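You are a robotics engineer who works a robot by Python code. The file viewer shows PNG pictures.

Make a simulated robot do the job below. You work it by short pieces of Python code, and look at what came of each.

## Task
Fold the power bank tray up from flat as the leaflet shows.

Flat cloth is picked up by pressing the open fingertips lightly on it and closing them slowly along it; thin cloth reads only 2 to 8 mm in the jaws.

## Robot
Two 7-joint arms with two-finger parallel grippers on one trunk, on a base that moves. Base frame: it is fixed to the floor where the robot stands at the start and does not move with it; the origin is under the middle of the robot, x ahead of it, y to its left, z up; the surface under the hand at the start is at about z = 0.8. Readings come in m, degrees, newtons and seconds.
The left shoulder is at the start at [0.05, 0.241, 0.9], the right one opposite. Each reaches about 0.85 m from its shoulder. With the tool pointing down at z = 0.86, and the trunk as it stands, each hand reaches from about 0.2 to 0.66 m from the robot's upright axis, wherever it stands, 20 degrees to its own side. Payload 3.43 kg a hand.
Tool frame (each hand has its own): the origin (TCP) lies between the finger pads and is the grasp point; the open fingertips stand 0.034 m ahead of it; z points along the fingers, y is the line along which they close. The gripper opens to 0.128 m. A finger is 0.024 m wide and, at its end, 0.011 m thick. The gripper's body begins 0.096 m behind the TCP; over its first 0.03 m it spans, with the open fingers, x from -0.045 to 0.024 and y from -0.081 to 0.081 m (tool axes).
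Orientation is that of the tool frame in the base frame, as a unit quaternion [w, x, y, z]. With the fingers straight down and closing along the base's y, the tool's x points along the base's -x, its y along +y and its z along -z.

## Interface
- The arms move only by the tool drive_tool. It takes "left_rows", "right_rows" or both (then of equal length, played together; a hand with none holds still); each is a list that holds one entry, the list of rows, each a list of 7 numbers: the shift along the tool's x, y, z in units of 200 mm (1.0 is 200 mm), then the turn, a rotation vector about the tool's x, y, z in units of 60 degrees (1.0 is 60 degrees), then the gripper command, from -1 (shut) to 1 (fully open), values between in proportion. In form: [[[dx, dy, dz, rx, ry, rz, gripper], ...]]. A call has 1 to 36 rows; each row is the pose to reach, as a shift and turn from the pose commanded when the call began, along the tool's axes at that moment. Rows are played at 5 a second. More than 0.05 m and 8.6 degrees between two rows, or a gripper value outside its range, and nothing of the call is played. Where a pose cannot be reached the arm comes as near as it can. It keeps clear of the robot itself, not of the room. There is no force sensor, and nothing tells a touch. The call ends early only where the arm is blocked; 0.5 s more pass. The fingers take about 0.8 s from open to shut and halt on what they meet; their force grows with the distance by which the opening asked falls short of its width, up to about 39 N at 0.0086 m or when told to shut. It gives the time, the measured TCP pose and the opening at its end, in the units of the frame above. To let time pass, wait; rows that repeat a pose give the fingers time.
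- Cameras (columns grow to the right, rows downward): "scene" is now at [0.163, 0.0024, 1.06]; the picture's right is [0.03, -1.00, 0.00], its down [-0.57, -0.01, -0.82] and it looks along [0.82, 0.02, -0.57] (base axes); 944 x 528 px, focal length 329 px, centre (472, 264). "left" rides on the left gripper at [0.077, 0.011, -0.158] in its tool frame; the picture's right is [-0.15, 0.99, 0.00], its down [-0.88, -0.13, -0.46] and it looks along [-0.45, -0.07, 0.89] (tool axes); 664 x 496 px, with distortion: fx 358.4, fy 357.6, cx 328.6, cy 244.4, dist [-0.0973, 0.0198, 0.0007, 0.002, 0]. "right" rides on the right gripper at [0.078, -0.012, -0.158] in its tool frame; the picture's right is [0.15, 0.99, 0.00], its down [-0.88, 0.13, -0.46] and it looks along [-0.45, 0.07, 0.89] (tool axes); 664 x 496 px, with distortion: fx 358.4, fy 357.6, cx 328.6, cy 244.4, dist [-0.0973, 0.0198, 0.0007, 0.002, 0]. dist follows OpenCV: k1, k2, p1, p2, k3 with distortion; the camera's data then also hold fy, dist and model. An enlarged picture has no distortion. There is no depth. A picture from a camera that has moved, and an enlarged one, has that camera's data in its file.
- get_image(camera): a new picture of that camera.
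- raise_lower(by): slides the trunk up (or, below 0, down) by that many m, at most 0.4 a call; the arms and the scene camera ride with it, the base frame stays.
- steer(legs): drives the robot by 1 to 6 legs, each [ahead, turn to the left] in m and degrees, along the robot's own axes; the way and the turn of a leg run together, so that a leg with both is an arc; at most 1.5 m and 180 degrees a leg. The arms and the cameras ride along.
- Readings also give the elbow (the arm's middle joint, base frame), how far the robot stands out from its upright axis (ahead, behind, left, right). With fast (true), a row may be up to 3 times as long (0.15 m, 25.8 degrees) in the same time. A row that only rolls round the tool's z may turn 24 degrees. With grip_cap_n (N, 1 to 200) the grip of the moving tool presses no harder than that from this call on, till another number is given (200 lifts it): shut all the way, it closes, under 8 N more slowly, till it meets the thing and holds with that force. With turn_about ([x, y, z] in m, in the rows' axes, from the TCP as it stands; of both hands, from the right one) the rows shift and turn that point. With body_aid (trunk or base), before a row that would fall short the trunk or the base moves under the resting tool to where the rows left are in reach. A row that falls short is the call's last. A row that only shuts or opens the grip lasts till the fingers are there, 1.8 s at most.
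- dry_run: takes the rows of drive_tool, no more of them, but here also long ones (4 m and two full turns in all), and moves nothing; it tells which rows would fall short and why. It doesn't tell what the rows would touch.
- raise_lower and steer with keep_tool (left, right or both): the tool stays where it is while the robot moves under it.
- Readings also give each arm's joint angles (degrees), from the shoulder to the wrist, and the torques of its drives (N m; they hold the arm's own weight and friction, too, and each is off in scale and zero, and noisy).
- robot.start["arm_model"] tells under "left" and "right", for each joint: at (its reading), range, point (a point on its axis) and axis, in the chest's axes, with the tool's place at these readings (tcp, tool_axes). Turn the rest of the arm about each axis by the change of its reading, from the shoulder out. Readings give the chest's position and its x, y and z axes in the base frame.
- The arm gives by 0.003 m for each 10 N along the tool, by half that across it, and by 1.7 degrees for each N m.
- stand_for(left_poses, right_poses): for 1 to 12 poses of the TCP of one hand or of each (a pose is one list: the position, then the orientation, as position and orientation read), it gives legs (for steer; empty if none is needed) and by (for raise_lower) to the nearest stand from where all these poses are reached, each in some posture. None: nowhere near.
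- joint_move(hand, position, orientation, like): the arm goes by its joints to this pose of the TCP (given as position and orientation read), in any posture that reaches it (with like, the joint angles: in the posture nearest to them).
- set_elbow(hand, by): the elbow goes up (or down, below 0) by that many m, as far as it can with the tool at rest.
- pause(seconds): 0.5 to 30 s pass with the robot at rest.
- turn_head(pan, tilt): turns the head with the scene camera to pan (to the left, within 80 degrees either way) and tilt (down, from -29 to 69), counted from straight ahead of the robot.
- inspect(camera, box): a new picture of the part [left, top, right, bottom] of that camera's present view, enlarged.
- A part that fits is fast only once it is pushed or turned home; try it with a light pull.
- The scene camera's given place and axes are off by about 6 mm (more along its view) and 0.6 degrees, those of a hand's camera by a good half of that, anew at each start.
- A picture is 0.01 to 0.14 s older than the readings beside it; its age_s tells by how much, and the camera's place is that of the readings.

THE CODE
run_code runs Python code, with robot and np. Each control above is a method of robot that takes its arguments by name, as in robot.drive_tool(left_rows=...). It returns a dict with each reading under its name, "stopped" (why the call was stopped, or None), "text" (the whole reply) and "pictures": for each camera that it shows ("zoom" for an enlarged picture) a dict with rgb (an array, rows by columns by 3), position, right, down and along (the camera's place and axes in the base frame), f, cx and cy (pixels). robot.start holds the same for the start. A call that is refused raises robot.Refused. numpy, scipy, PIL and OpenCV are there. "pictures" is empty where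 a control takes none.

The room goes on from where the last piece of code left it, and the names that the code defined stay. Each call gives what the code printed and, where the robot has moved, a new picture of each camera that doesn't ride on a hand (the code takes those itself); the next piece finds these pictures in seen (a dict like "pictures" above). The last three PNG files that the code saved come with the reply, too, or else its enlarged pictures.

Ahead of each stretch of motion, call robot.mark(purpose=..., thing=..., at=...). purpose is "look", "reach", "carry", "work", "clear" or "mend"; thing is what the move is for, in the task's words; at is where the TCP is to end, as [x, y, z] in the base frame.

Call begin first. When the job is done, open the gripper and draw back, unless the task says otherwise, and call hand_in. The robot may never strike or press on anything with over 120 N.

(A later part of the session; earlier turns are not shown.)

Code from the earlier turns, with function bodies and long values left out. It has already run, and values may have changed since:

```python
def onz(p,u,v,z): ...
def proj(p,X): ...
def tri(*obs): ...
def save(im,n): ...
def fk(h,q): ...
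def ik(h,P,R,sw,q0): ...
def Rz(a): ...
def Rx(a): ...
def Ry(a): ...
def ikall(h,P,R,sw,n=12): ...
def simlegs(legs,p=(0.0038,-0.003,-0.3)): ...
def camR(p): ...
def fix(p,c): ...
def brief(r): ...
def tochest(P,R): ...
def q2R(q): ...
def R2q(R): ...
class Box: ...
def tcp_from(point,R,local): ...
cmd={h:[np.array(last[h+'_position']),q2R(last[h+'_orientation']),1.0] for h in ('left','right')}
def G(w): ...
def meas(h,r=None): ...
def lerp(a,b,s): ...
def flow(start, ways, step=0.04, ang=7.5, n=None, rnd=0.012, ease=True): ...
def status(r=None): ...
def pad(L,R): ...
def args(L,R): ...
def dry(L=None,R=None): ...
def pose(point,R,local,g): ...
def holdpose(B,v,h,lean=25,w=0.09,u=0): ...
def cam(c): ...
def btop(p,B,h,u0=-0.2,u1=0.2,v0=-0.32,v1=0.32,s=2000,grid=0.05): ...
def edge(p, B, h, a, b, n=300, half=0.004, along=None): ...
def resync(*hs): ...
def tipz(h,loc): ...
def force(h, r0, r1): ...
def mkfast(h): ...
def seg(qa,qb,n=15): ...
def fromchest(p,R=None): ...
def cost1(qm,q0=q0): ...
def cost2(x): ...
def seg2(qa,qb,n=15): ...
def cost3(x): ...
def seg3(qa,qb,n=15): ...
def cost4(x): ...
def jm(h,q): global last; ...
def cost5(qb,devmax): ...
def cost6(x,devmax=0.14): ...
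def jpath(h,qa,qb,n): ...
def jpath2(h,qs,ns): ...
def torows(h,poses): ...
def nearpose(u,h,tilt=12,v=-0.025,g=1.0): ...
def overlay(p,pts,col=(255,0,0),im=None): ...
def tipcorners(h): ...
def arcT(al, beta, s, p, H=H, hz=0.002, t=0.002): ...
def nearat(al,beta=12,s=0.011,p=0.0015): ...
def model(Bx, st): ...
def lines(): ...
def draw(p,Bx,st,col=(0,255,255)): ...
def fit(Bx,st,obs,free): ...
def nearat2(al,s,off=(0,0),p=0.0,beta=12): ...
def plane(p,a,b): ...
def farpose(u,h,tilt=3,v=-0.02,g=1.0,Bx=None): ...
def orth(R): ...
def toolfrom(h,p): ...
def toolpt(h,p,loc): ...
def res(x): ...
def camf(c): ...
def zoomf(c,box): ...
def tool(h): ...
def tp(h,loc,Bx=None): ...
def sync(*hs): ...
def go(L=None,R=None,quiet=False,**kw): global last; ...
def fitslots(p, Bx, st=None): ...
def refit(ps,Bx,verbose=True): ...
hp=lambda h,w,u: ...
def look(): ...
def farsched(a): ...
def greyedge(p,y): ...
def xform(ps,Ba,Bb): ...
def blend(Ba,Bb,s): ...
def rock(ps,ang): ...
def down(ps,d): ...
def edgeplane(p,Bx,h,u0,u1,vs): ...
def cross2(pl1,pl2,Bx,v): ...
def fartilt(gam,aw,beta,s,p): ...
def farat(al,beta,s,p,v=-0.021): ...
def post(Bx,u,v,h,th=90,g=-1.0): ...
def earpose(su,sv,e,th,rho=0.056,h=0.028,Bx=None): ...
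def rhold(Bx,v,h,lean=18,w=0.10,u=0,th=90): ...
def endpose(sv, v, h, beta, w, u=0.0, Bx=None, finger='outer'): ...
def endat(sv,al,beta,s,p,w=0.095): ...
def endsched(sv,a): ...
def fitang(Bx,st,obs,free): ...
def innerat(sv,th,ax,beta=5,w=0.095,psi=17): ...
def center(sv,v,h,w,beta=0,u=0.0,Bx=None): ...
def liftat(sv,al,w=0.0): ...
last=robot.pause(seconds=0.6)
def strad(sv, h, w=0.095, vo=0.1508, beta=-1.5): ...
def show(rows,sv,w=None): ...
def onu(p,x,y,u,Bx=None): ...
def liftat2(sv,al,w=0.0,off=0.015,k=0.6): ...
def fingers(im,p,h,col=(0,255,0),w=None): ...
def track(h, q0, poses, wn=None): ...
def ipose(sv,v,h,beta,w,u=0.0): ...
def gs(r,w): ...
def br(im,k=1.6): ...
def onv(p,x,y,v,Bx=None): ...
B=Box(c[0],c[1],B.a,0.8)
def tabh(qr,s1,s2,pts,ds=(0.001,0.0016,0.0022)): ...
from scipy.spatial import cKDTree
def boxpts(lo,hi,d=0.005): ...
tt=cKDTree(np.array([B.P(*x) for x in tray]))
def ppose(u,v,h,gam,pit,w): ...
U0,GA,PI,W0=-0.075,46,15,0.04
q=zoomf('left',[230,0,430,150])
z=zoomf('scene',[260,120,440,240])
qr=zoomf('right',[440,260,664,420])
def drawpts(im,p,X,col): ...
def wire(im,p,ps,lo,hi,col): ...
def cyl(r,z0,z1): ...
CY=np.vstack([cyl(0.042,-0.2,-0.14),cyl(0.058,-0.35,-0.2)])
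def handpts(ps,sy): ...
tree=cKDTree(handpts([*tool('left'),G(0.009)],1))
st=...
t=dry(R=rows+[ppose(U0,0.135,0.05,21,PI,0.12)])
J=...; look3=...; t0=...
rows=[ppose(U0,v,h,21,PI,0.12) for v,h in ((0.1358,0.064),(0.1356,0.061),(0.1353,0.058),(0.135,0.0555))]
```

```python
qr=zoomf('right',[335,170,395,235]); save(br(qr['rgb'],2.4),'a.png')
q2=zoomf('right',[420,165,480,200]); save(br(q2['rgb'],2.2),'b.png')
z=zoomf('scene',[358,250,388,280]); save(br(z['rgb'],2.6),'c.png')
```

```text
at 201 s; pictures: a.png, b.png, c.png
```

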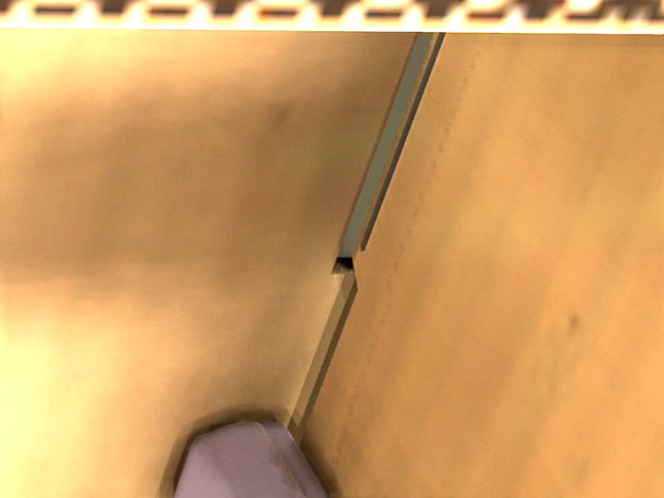

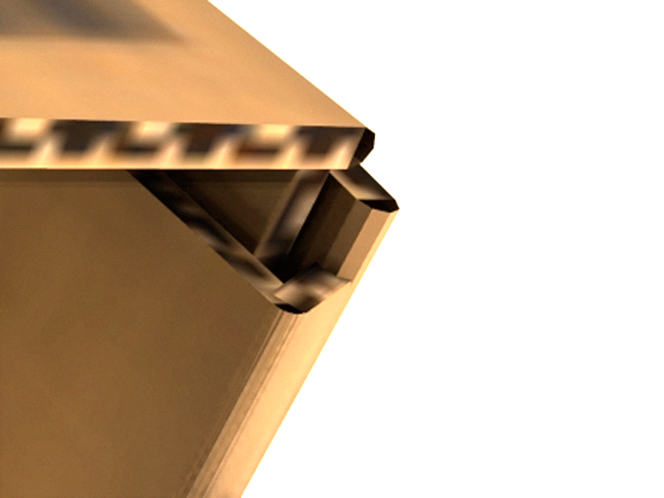

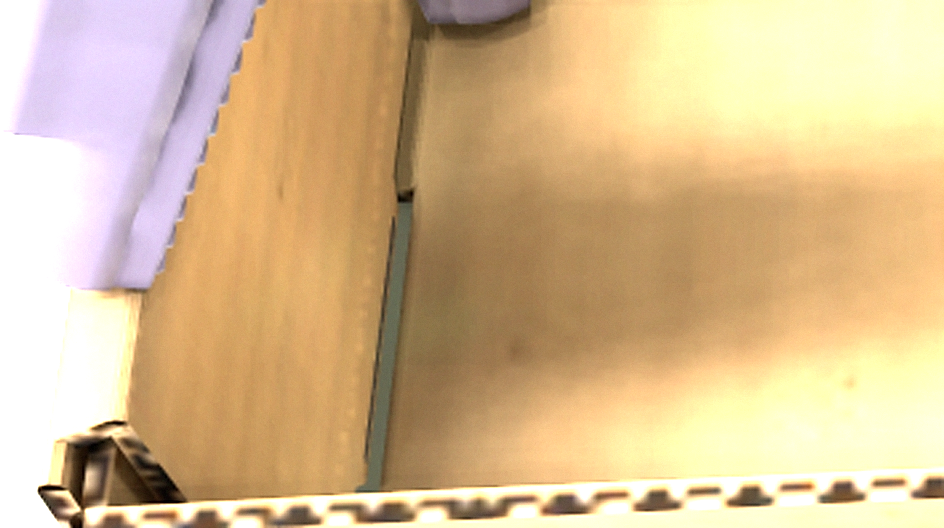

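```python
s,r=tri((z,415,186),(qr,331,273)); print('slot corner',B.inv(s),r, B.inv(onz(z,415,186,0.803)),B.inv(onz(qr,331,273,0.803)))
for nm,a,b in (('tab corner',(398,201),(353,259)),('tab root',(394,178),(357,288)),('bead end',(393,217),(363,249))):
    X,r=tri((z,*a),(qr,*b)); print(nm,np.round((B.inv(X)-B.inv(s))*1000,1),r)
print(B.inv(z['position']),B.inv(qr['position']))
s1=B.inv(onz(z,415,186,0.803)); s2=B.inv(onz(qr,331,273,0.803))
for h in (0.002,0.003,0.004,0.005):
    print(h,np.round((B.inv(onz(z,398,201,0.8+h))-s1)*1000,1),np.round((B.inv(onz(qr,353,259,0.8+h))-s2)*1000,1))
```

```text
slot corner [-0.0261  0.1393 -0.0027] [0.0013, 0.0013] [-0.031   0.1378  0.003 ] [-0.0291  0.135   0.003 ]
tab corner [-2.4  1.3  1. ] [0.0012, 0.0012]
tab root [-1.2  0.9  3.9] [0.0014, 0.0014]
bead end [-4.7  1.2  2.1] [0.0014, 0.0014]
[-0.3088 -0.0082  0.4615] [-0.1782 -0.0034  0.1922]
0.002 [-1.1  1.8 -1. ] [-0.9  2.7 -1. ]
0.003 [-1.7  1.5  0. ] [-1.7  2.   0. ]
0.004 [-2.3  1.2  1. ] [-2.5  1.2  1. ]
0.005 [-2.9  0.9  2. ] [-3.3  0.5  2. ]
at 201 s; pictures: none, as the robot has not moved
```

```python
rows=[ppose(U0,v,h,21,PI,0.12) for v,h in ((0.1345,0.0535),(0.134,0.0518))]
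go(R=rows)
def look4():
    global z,qr,q2
    qr=zoomf('right',[335,170,395,235]); save(br(qr['rgb'],2.4),'a.png')
    q2=zoomf('right',[400,150,490,230]); save(br(q2['rgb'],2.0),'b.png')
    z=zoomf('scene',[340,245,400,290]); save(br(z['rgb'],2.0),'c.png')
    w=last['right_finger_gap']; print(tp('right',(0.012,w/2,0.034)))
    print('F',np.linalg.lstsq(J.T,np.array(last['right_joint torques'])-t0,rcond=None)[0])
look4()
```

```text
t 201.6
  left err mm [ 0.8 -1.7  2.8] deg [-0.01 -0.17  0.12] gap 0.0092 q [99, 27, -116, 97, -84, 67, -116] tq [12.97, 0.6, 4.88, -0.85, 0.15, -0.22, -0.08]
  right err mm [-3.1  1.7 11. ] deg [ 2.57 -0.05  0.12] gap 0.1207 q [67, 22, -81, 118, 55, -78, 94] tq [6.22, 1.19, -1.24, -0.59, 0.16, -1.67, -0.3]
[-0.0785  0.1363  0.066 ]
F [ -0.226    0.4621 -17.9229]
at 202 s; pictures: scene, a.png, b.png, c.png
```

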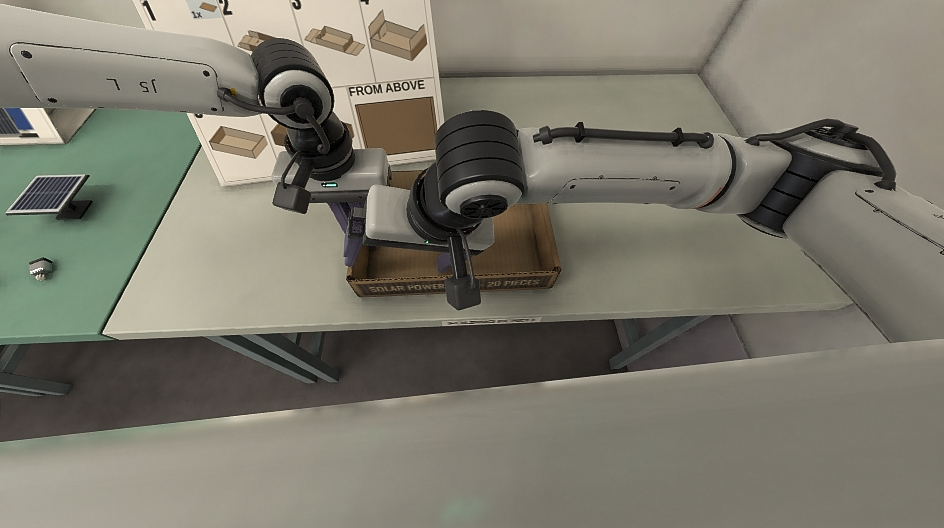

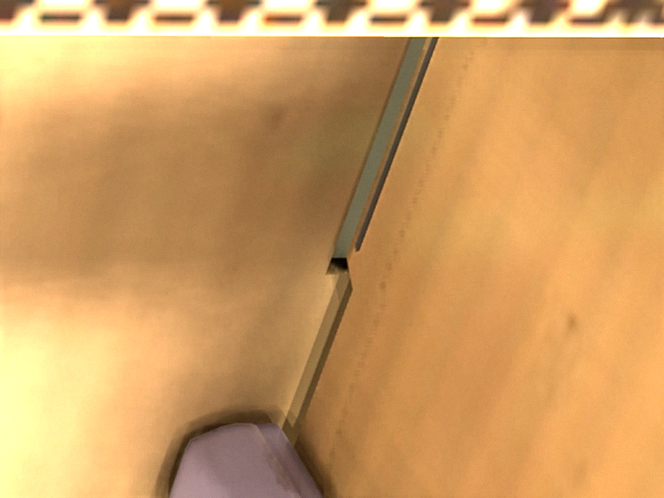

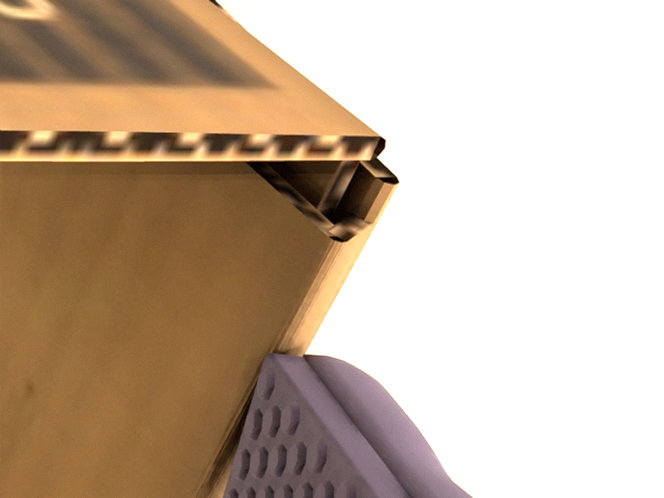

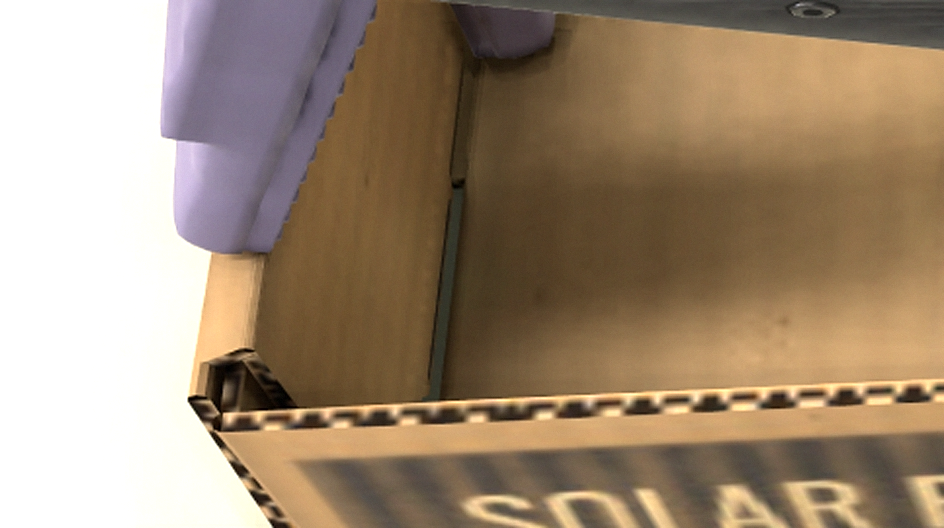

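```python
robot.mark(purpose='work',thing='left inner wall of the tray',at=[float(x) for x in endpose(1,0.149,0.005,0,0.0095)[0]])
lp=lambda h: gs(endpose(1,0.149,h,0,0.0095),0.0)
ok=go(L=[lp(0.006),lp(0.010),lp(0.0115)])
print(tp('left',(0,0,0.034)))
if ok:
    h0=tp('left',(0,0,0.034))[2]
    ok=go(L=[lp(0.0105),lp(0.0075),lp(0.0045),lp(0.002),lp(0.0)],grip_cap_n=19)
    print(tp('left',(0,0,0.034)))
look4()
```

```text
t 202.6
  left err mm [-0.3 -1.1 -1.3] deg [ 0.11 -0.29  0.2 ] gap 0.0093 q [100, 28, -116, 98, -84, 68, -116] tq [17.81, 0.34, 8.03, -0.9, 0.64, -0.02, -0.12]
  right err mm [-5.9  3.  11.2] deg [2.94 0.18 0.66] gap 0.1208 q [67, 22, -81, 119, 55, -77, 94] tq [7.86, 2.27, -0.19, -2.18, -0.33, -1.9, -0.03]
[-0.0001  0.1432  0.0103]
t 203.7
  left err mm [ 2.2 -1.8  4.4] deg [0.42 1.1  0.01] gap 0.0086 q [99, 27, -115, 95, -83, 69, -118] tq [11.49, 0.05, 4.09, 0.69, 0.46, -1.13, 0.05]
  right err mm [-0.9  2.6  9.4] deg [ 2.75 -0.03 -0.02] gap 0.1208 q [67, 22, -81, 119, 55, -78, 94] tq [6.76, 0.55, -1.38, -0.67, 0.34, -1.87, -0.21]
[0.0016 0.1428 0.0045]
[-0.0762  0.1374  0.0646]
F [ -0.2511   1.1459 -17.8013]
at 204 s; pictures: scene, a.png, b.png, c.png
```

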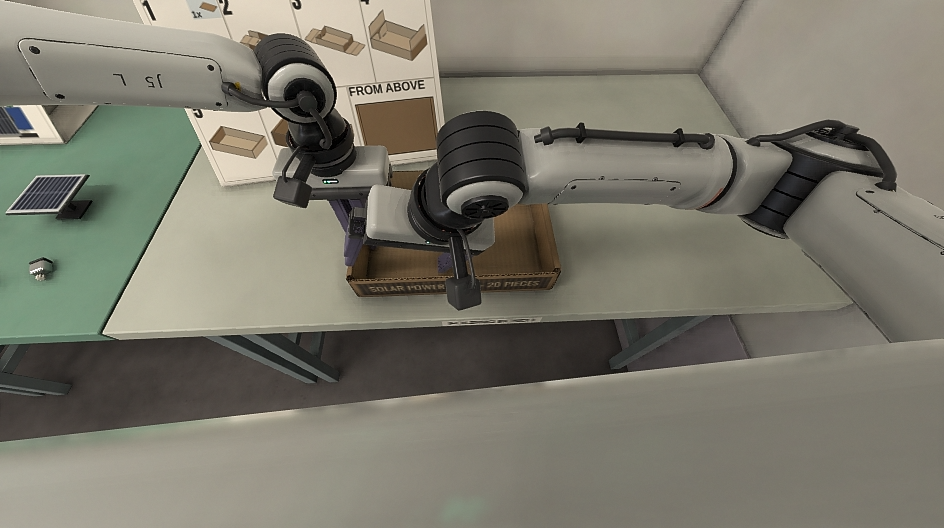

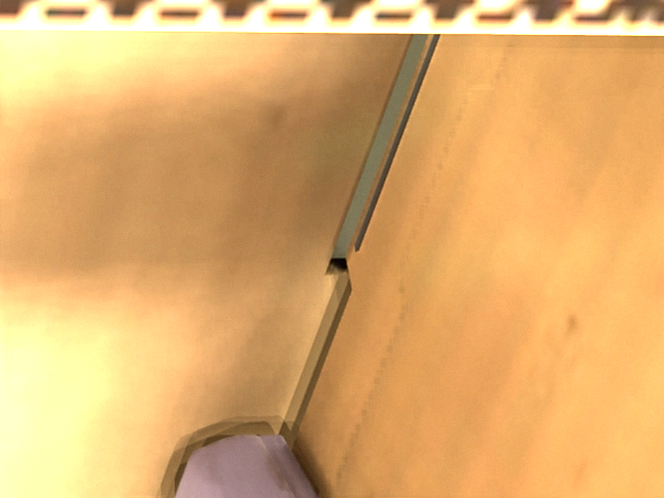

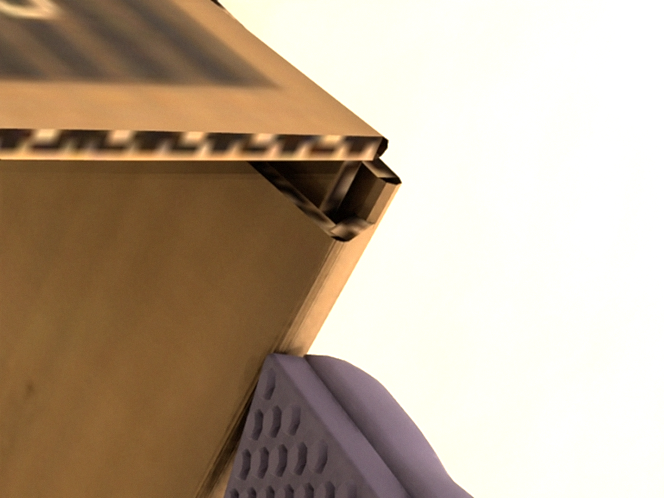

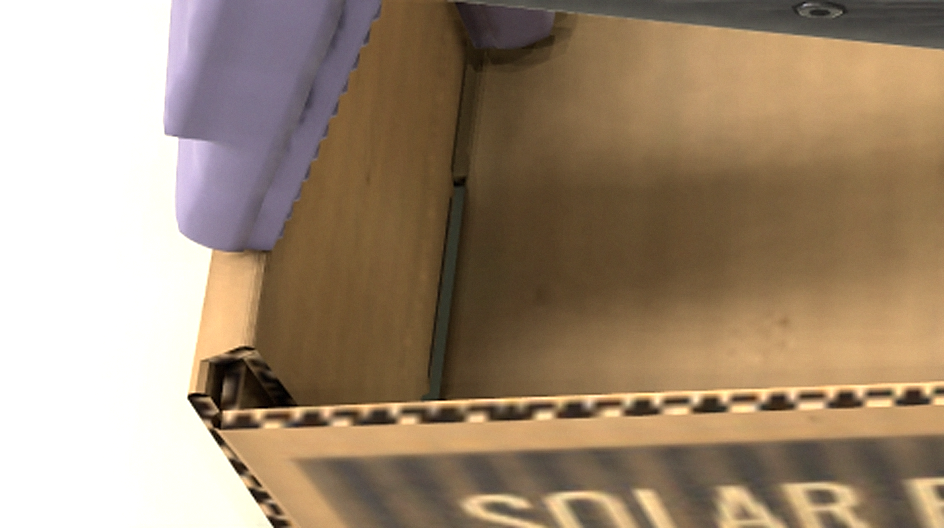

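```python
ok=go(L=[lp(0.002),lp(0.0035),lp(0.0035)],grip_cap_n=4)
robot.mark(purpose='work',thing='top of the left inner wall',at=[float(x) for x in ppose(U0,0.135,0.062,21,PI,0.12)[0]])
if ok:
    rows=[ppose(U0+du,v,h,ga,PI,0.12) for du,v,h,ga in ((0.001,0.1328,0.0445,20),(0.002,0.1315,0.038,18.8),(0.002,0.1315,0.038,18.8),(0.001,0.133,0.047,20),(0,0.134,0.052,21))]
    go(R=rows)
    print([l for l in last['text'].split('\n') if not any(l.startswith(k) for k in ('left','right','t:','trunk','robot','stands','chest','head'))])
look4()
```

```text
t 204.4
  left err mm [ 2.3 -1.9  1.3] deg [-0.    0.1  -0.16] gap 0.0092 q [99, 27, -116, 97, -84, 68, -117] tq [14.76, 0.8, 6.02, 0.09, 0.51, -0.53, 0.04]
  right err mm [-0.9  2.7  9.3] deg [ 2.78 -0.01 -0.04] gap 0.1209 q [67, 22, -81, 119, 55, -78, 94] tq [7.21, 1.13, -1.27, -0.51, 0.36, -1.92, -0.29]
t 205.9
  left err mm [ 1.8 -2.4  1.6] deg [-0.25 -0.06 -0.27] gap 0.0096 q [99, 27, -116, 97, -84, 68, -117] tq [13.77, 0.81, 5.66, -0.35, 0.72, -0.22, -0.08]
  right err mm [-2.2  2.8  7.4] deg [ 2.44 -0.01  0.35] gap 0.1207 q [67, 22, -81, 118, 55, -78, 93] tq [7.37, 0.7, -0.07, -0.59, -0.04, -1.57, -0.06]
[]
[-0.0779  0.1374  0.0625]
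F [  0.4684   0.9853 -15.5938]
at 206 s; pictures: scene, a.png, b.png, c.png
```

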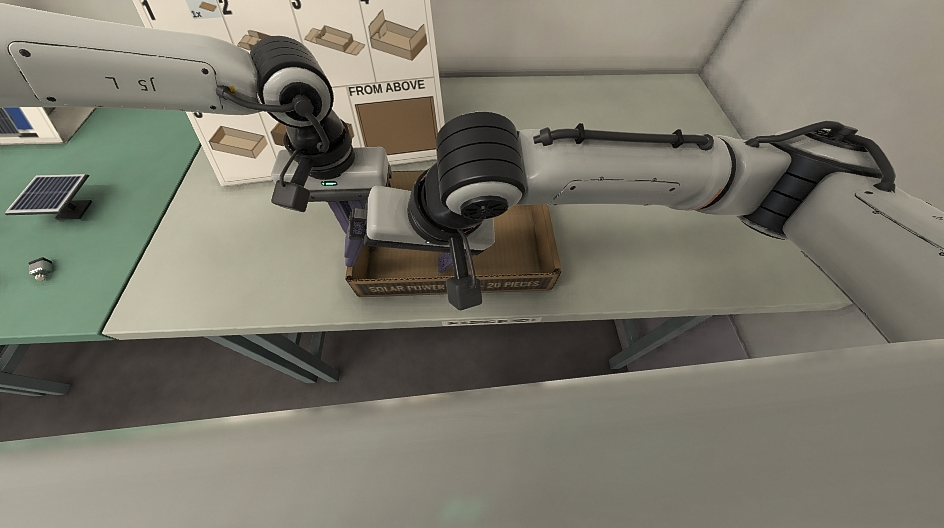

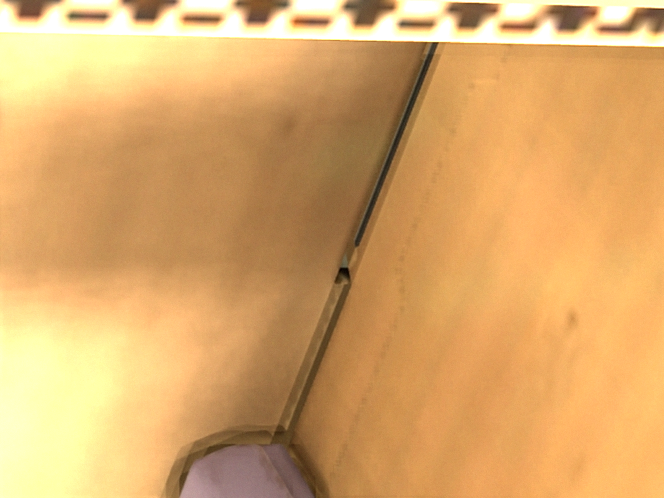

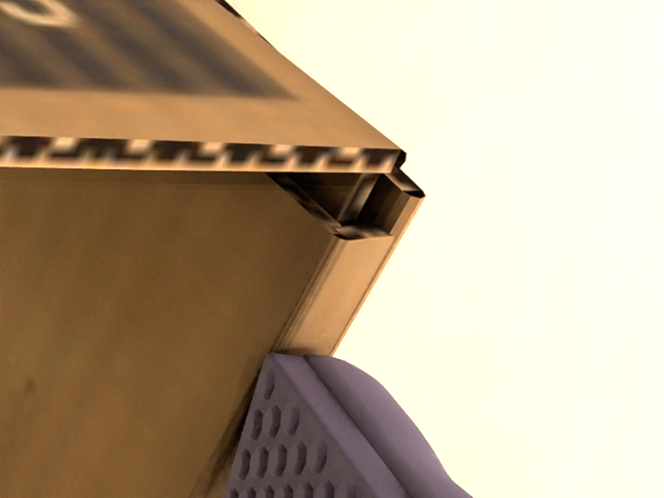

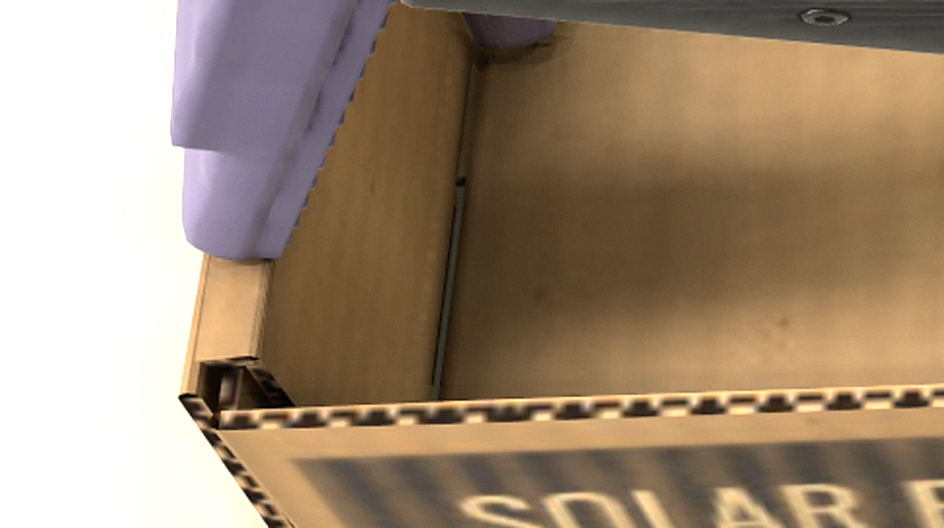

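```python
qr=zoomf('right',[352,190,382,218]); save(br(qr['rgb'],2.2),'a.png')
z=zoomf('scene',[362,252,380,268]); save(br(z['rgb'],2.4),'b.png')
```

```text
at 206 s; pictures: a.png, b.png
```

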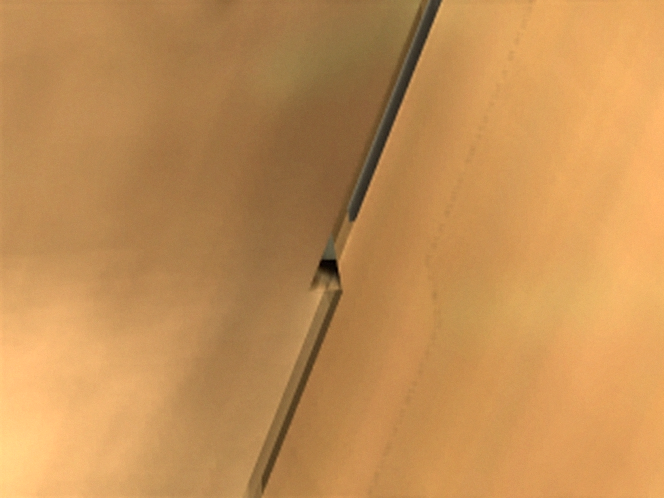

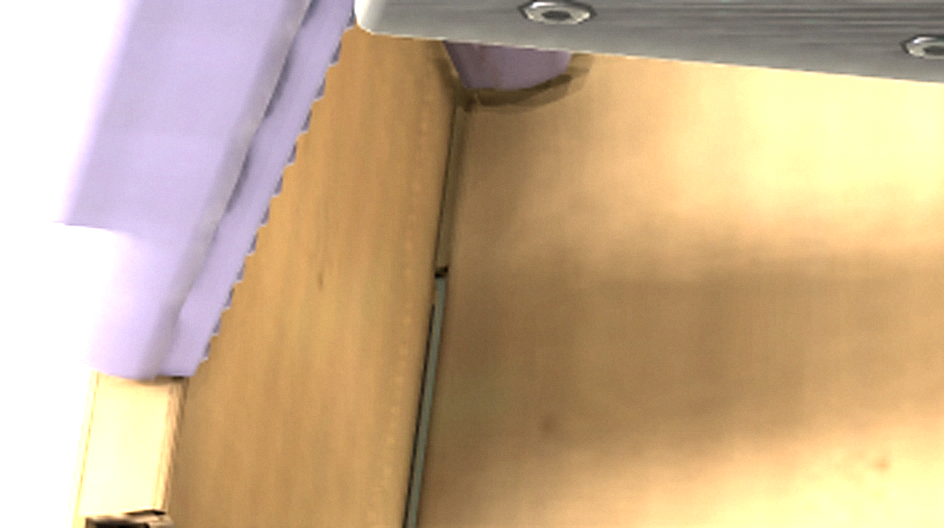

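```python
s1=B.inv(onz(z,449,266,0.803)); s2=B.inv(onz(qr,310,290,0.803))
for nm,a,b in (('root',(434,262),(342,290)),('bead end',(433,304),(352,220))):
  for h in (0.002,0.003,0.004,0.005,0.006):
    print(nm,h,np.round((B.inv(onz(z,*a,0.8+h))-s1)*1000,1),np.round((B.inv(onz(qr,*b,0.8+h))-s2)*1000,1))
```

```text
root 0.002 [ 1.1  1.9 -1. ] [ 0.9  2.8 -1. ]
root 0.003 [0.5 1.5 0. ] [0.1 2.  0. ]
root 0.004 [-0.1  1.2  1. ] [-0.7  1.3  1. ]
root 0.005 [-0.7  0.9  2. ] [-1.5  0.5  2. ]
root 0.006 [-1.3  0.6  3. ] [-2.3 -0.3  3. ]
bead end 0.002 [-3.8  1.5 -1. ] [-3.9  1.7 -1. ]
bead end 0.003 [-4.4  1.1  0. ] [-4.7  1.   0. ]
bead end 0.004 [-5.   0.8  1. ] [-5.5  0.2  1. ]
bead end 0.005 [-5.6  0.5  2. ] [-6.2 -0.6  2. ]
bead end 0.006 [-6.2  0.2  3. ] [-7.  -1.3  3. ]
at 206 s; pictures: none, as the robot has not moved
```

```python
rows=[ppose(U0,v,h,21,PI,0.12) for v,h in ((0.135,0.057),(0.1355,0.062),(0.1355,0.0675))]
go(R=rows)
look4()
qr=zoomf('right',[345,180,390,225]); save(br(qr['rgb'],2.2),'a.png')
```

```text
t 207.0
  left err mm [ 1.5 -2.3  1.6] deg [-0.26 -0.02 -0.2 ] gap 0.0096 q [99, 27, -116, 97, -84, 68, -117] tq [14.02, 1.38, 5.33, -0.76, -0.1, -0.27, -0.05]
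  right err mm [-2.8  0.9  0.6] deg [ 0.11  0.18 -0.24] gap 0.1201 q [69, 20, -80, 118, 56, -81, 94] tq [12.42, -0.97, 7.28, 1.68, -0.19, 0.26, 0.1]
[-0.0776  0.1363  0.0683]
F [-0.3567 -1.3228  1.5276]
at 207 s; pictures: scene, b.png, c.png, a.png
```

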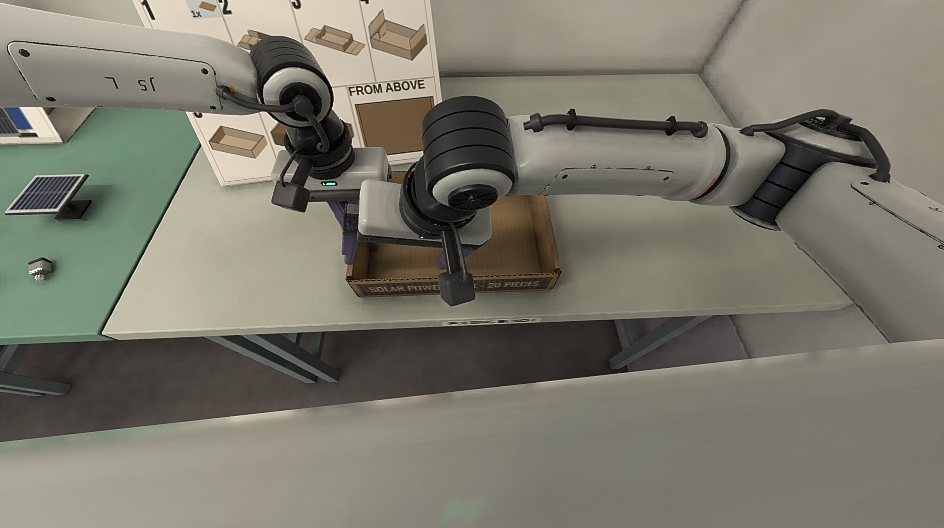

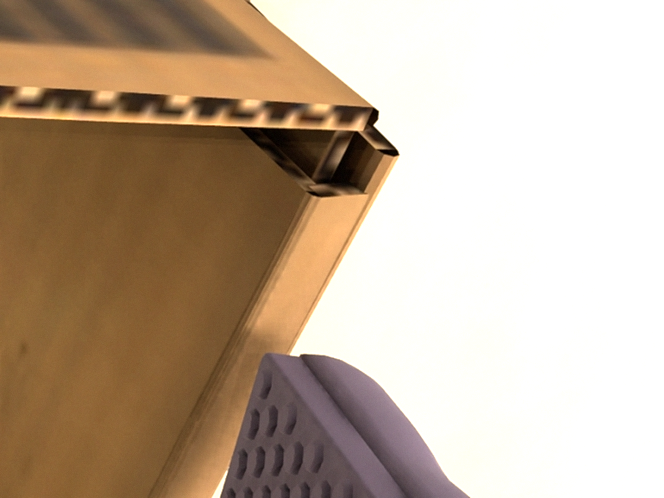

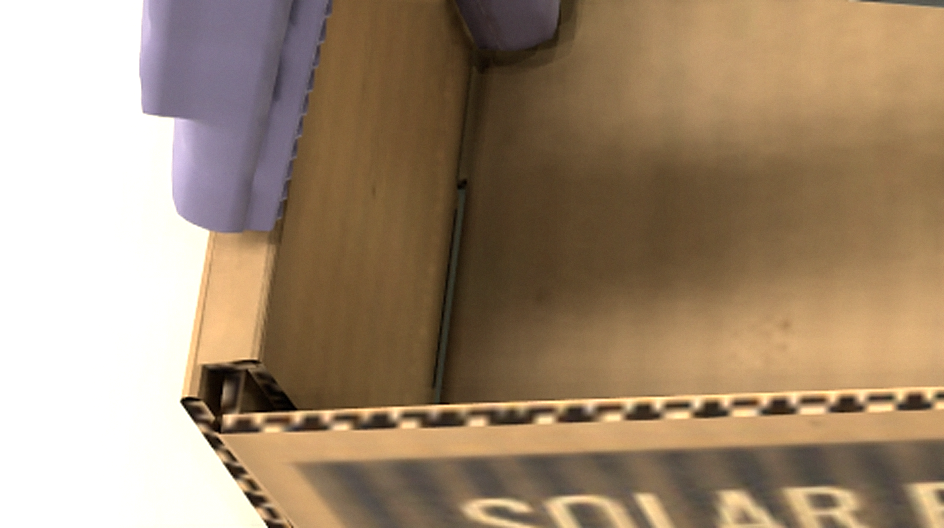

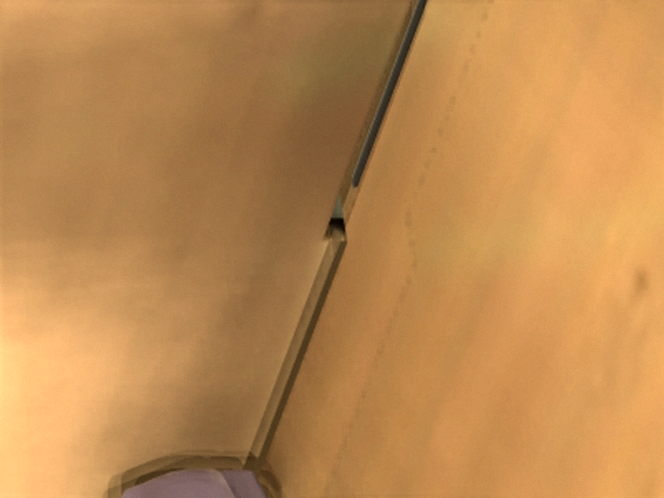

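```python
robot.mark(purpose='clear',thing='left inner wall of the tray',at=[float(x) for x in center(1,0.1438,0.008,0.022)[0]])
go(L=[center(1,0.1442,0.0045,0.022),center(1,0.1442,0.006,0.022),center(1,0.1442,0.009,0.022)],grip_cap_n=200)
look4()
qr=zoomf('right',[345,175,395,225]); save(br(qr['rgb'],2.2),'a.png')
ql=camf('left'); save(ql['rgb'],'b.png')
```

```text
t 208.7
  left err mm [ 0.1 -1.5  0.3] deg [-0.2   0.04 -0.04] gap 0.0224 q [99, 28, -115, 98, -84, 68, -116] tq [15.5, 1.17, 5.78, -0.86, -0.07, -0.09, -0.09]
  right err mm [-3.2  0.8  0.6] deg [ 0.1   0.17 -0.23] gap 0.1201 q [69, 20, -80, 118, 56, -81, 94] tq [11.67, -0.39, 7.16, 1.55, -0.19, 0.3, 0.06]
[-0.0781  0.1361  0.0683]
F [-0.2688 -1.7075  0.5857]
at 209 s; pictures: scene, c.png, a.png, b.png
```

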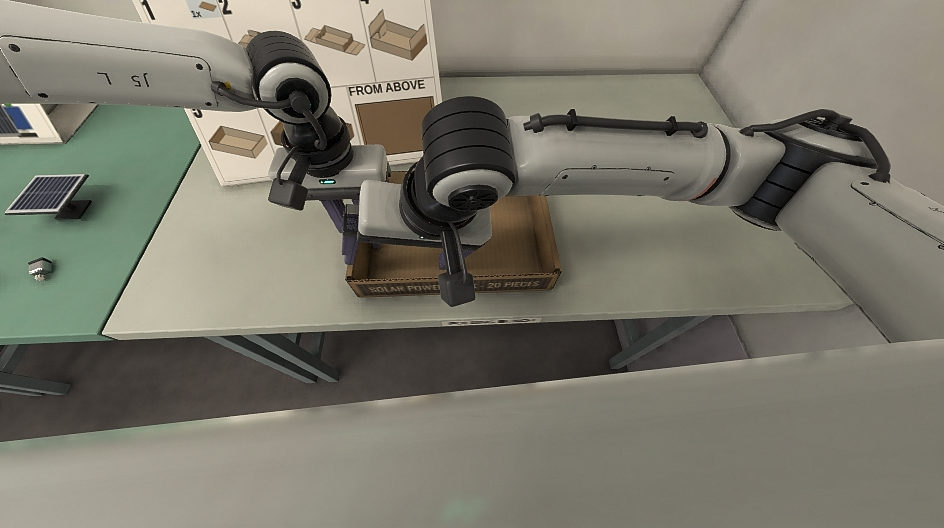

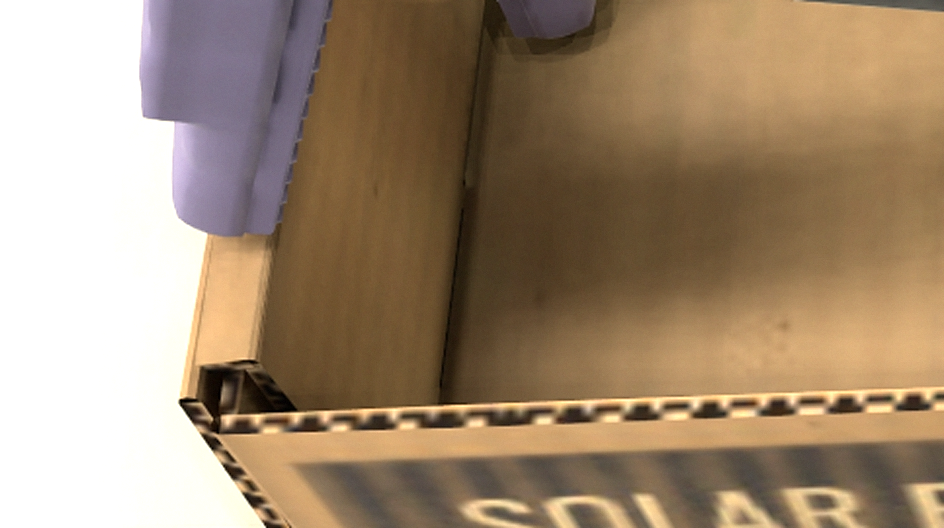

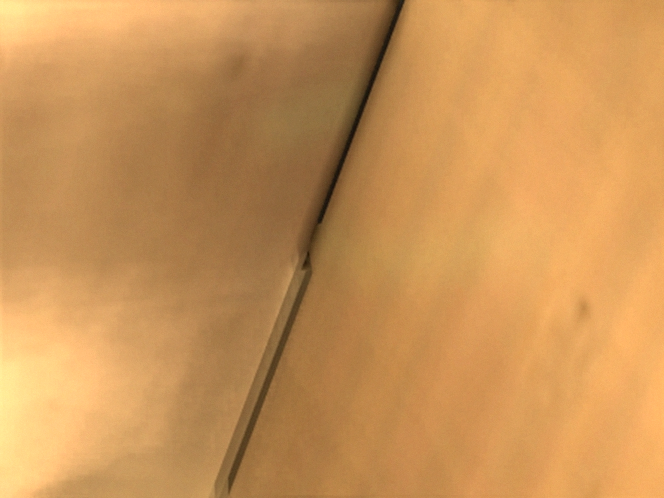

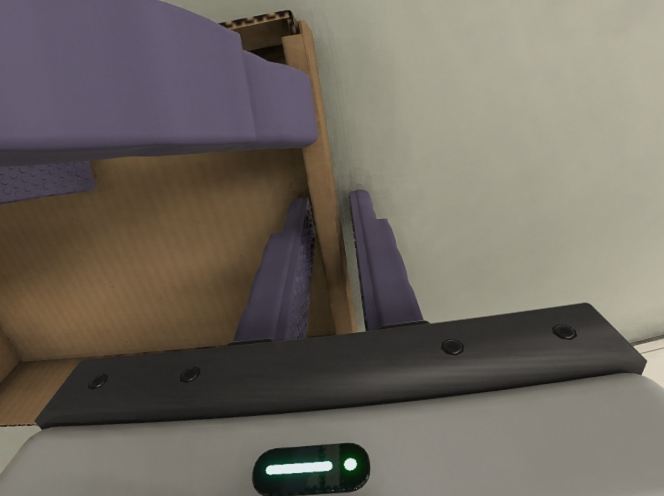

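```python
robot.mark(purpose='work',thing='top of the left inner wall',at=[float(x) for x in ppose(U0,0.135,0.062,21,PI,0.12)[0]])
st=((0.0005,0.1355,0.0615,21),(0.001,0.1345,0.053,21),(0.0015,0.1328,0.0435,20),(0.0025,0.1313,0.0355,18.6),(0.0025,0.1313,0.0355,18.6),(0.0015,0.133,0.047,20),(0.0005,0.1348,0.059,21),(0,0.135,0.070,21))
rows=[ppose(U0+du,v,h,ga,PI,0.12) for du,v,h,ga in st]
go(R=rows)
print([l for l in last['text'].split('\n') if not any(l.startswith(k) for k in ('left','right','t:','trunk','robot','stands','chest','head'))])
look4()
qr=zoomf('right',[345,175,395,225]); save(br(qr['rgb'],2.2),'a.png')
```

```text
t 210.8
  left err mm [ 0.1 -1.2  0.6] deg [-0.19  0.04 -0.06] gap 0.0224 q [100, 28, -115, 98, -84, 68, -117] tq [14.61, 0.72, 5.82, -1.31, -0.11, -0.24, -0.07]
  right err mm [-2.   0.6  0.4] deg [-0.09  0.39  0.15] gap 0.1201 q [69, 20, -80, 118, 57, -82, 94] tq [12.47, -0.96, 7.09, 1.54, -0.16, 0.26, 0.08]
[]
[-0.0773  0.1354  0.0703]
F [-0.1716 -1.1173  1.1367]
at 211 s; pictures: scene, b.png, c.png, a.png
```

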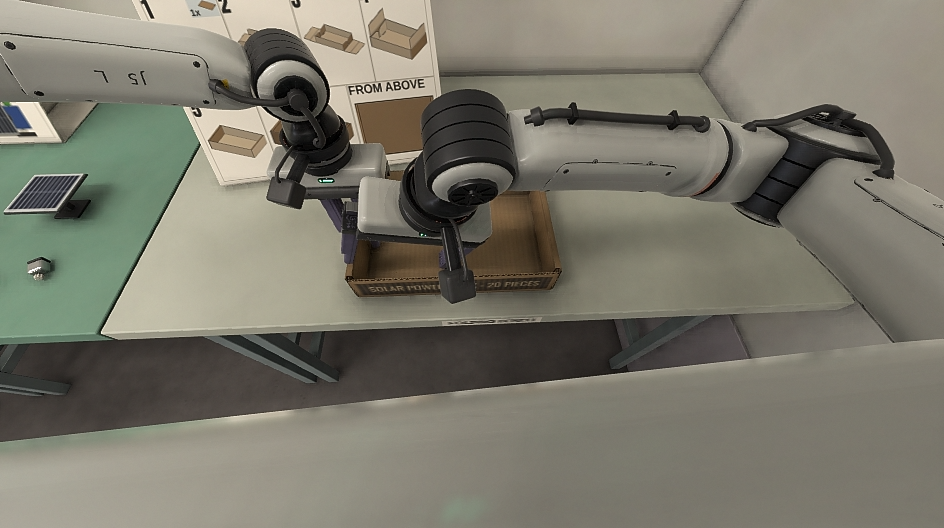

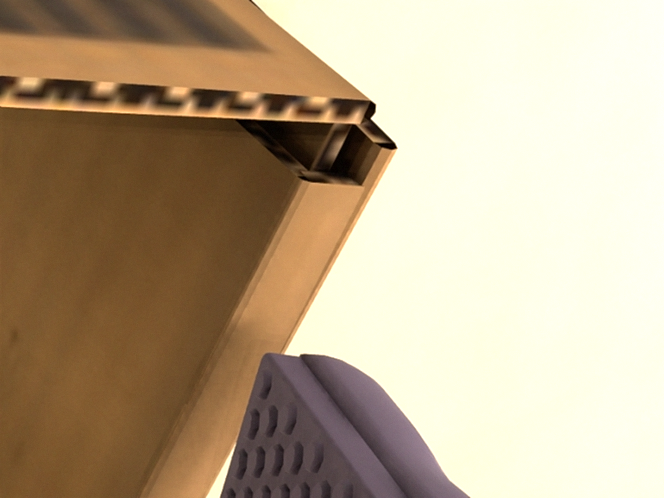

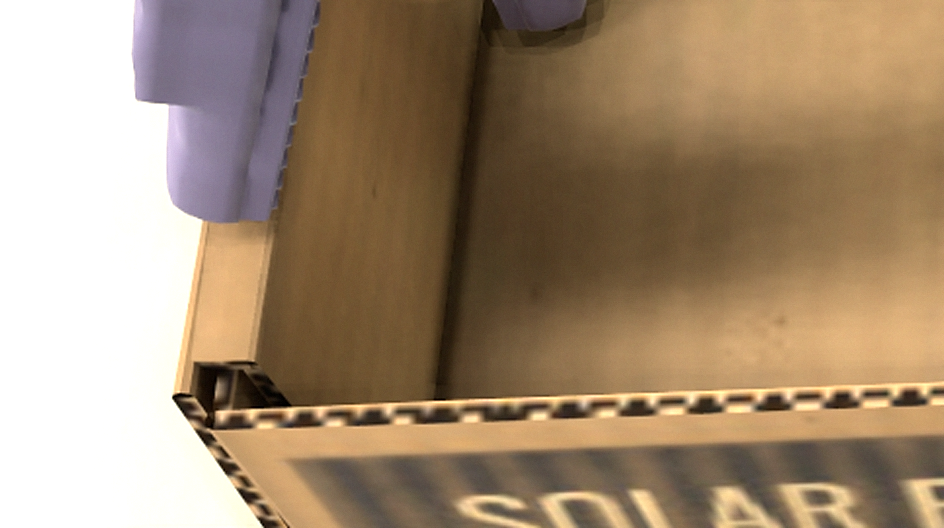

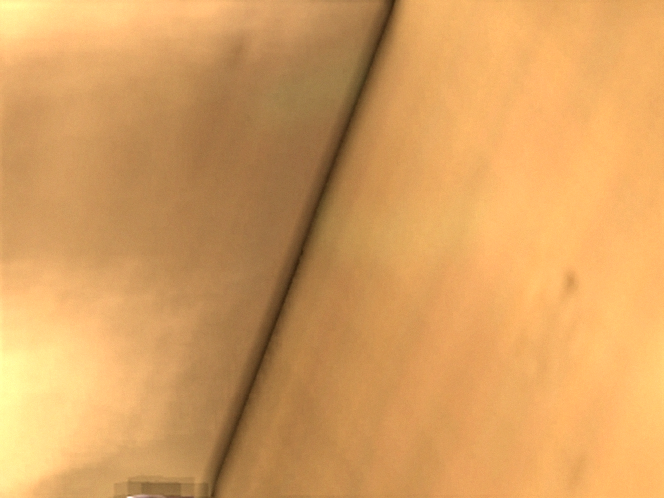

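```python
T=ipose(-1,0.1435,0.071,0,0.04)
ways=[ppose(U0,0.128,0.088,21,PI,0.12),ppose(-0.062,0.05,0.112,14,11,0.09),ppose(-0.03,-0.07,0.10,4,3,0.05),ipose(-1,0.138,0.082,0,0.04),T]
rows=flow(cmd['right'],ways)
tree=cKDTree(handpts([*tool('left'),G(0.022)],1))
for r in rows:
    X=handpts(r,-1); print('hands',round(tree.query(X)[0].min(),3),'tray',round(tt.query(X)[0].min(),3),'low',round(X[:,2].min()-0.8,3))
t=dry(R=rows); print(t)
if 'every row' in t:
    robot.mark(purpose='reach',thing='top of the right inner wall',at=[float(x) for x in rows[-1][0]])
    go(R=rows)
    save(br(zoomf('left',[0,230,140,380])['rgb'],2.0),'a.png')
    z3=zoomf('scene',[505,195,595,290]); save(br(fingers(z3['rgb'].copy(),z3,'right')),'b.png')
    q=zoomf('right',[270,140,420,260]); save(br(q['rgb']),'c.png')
    w=last['right_finger_gap']; print(tp('right',(0,w/2,0.034)))
```

```text
hands 0.026 tray 0.021 low 0.041
hands 0.028 tray 0.031 low 0.064
hands 0.023 tray 0.042 low 0.087
hands 0.045 tray 0.052 low 0.091
hands 0.084 tray 0.043 low 0.094
hands 0.112 tray 0.03 low 0.095
hands 0.138 tray 0.023 low 0.088
hands 0.158 tray 0.017 low 0.082
hands 0.161 tray 0.006 low 0.071
every row is in reach
t 213.2
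  left err mm [ 0.1 -1.2  0.3] deg [-0.21  0.05 -0.05] gap 0.0224 q [99, 28, -115, 98, -84, 68, -116] tq [14.84, 0.49, 5.85, -1.04, -0.07, -0.18, -0.08]
  right err mm [-3.9  2.2 -1.4] deg [0.09 0.16 0.04] gap 0.0398 q [75, 43, -74, 108, 82, -99, 65] tq [13.39, 0.39, 7.49, 1.06, -0.04, -0.12, 0.11]
[-0.0042 -0.1417  0.0696]
at 213 s; pictures: scene, a.png, b.png, c.png
```

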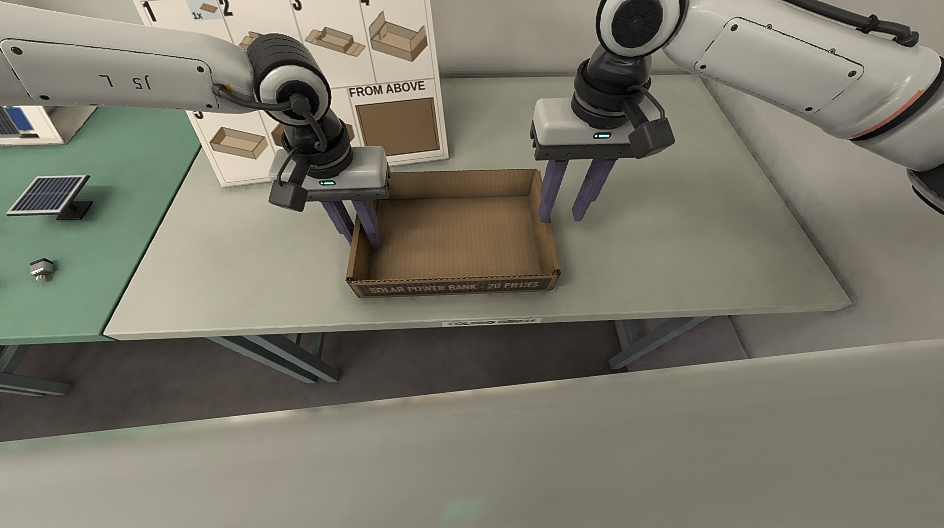

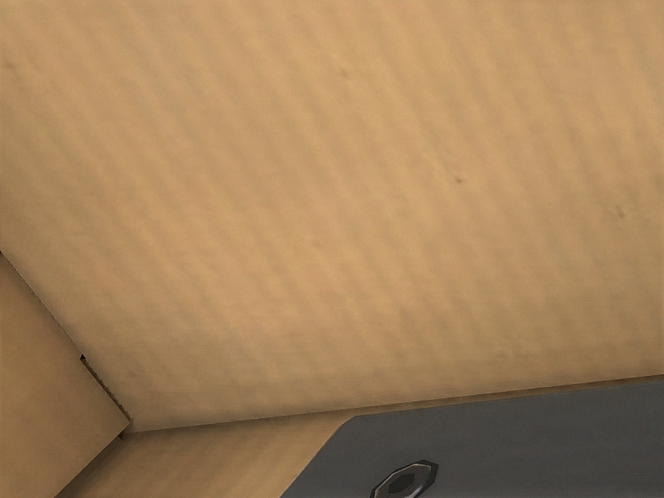

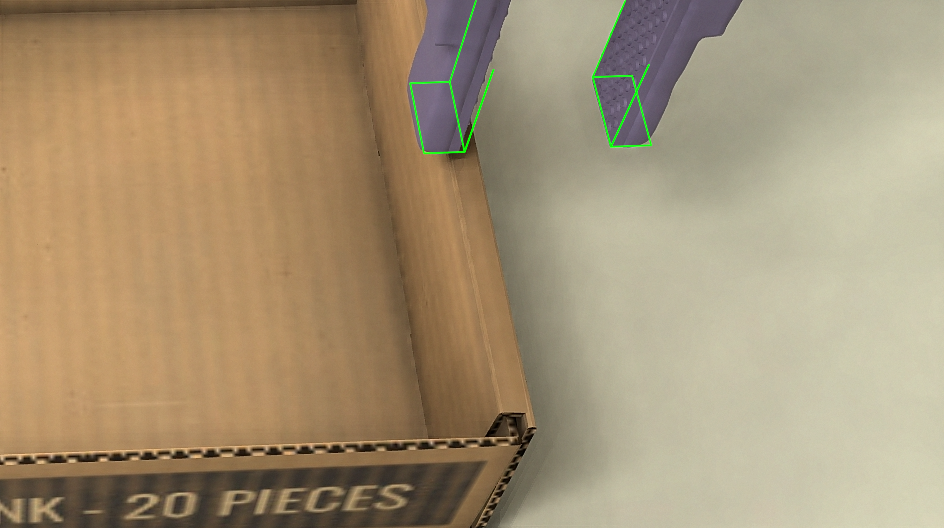

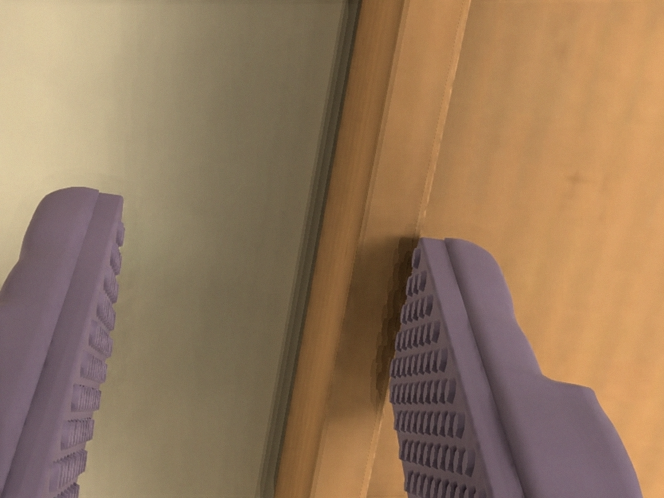

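```python
rows=[ipose(-1,0.1456,h,0,0.04) for h in (0.0665,0.060,0.053,0.047,0.047,0.056,0.066,0.076)]
robot.mark(purpose='work',thing='top of the right inner wall',at=[float(x) for x in ipose(-1,0.1456,0.062,0,0.04)[0]])
go(R=rows)
print([l for l in last['text'].split('\n') if not any(l.startswith(k) for k in ('left','right','t:','trunk','robot','stands','chest','head'))])
save(br(zoomf('left',[0,290,70,380])['rgb'],2.0),'a.png')
z3=zoomf('scene',[505,195,595,290]); save(br(z3['rgb']),'b.png')
q=zoomf('right',[270,140,420,260]); save(br(q['rgb']),'c.png')
```

```text
t 215.1
  left err mm [ 0.2 -1.2  0.6] deg [-0.21  0.04 -0.06] gap 0.0224 q [99, 28, -115, 98, -84, 68, -116] tq [14.55, 0.99, 5.75, -1.37, -0.09, -0.24, -0.06]
  right err mm [-2.1  0.5  1.8] deg [0.05 0.01 0.04] gap 0.0398 q [77, 44, -74, 107, 83, -99, 65] tq [13.14, 0.66, 7.45, 0.94, 0.03, -0.12, 0.06]
[]
at 215 s; pictures: scene, a.png, b.png, c.png
```

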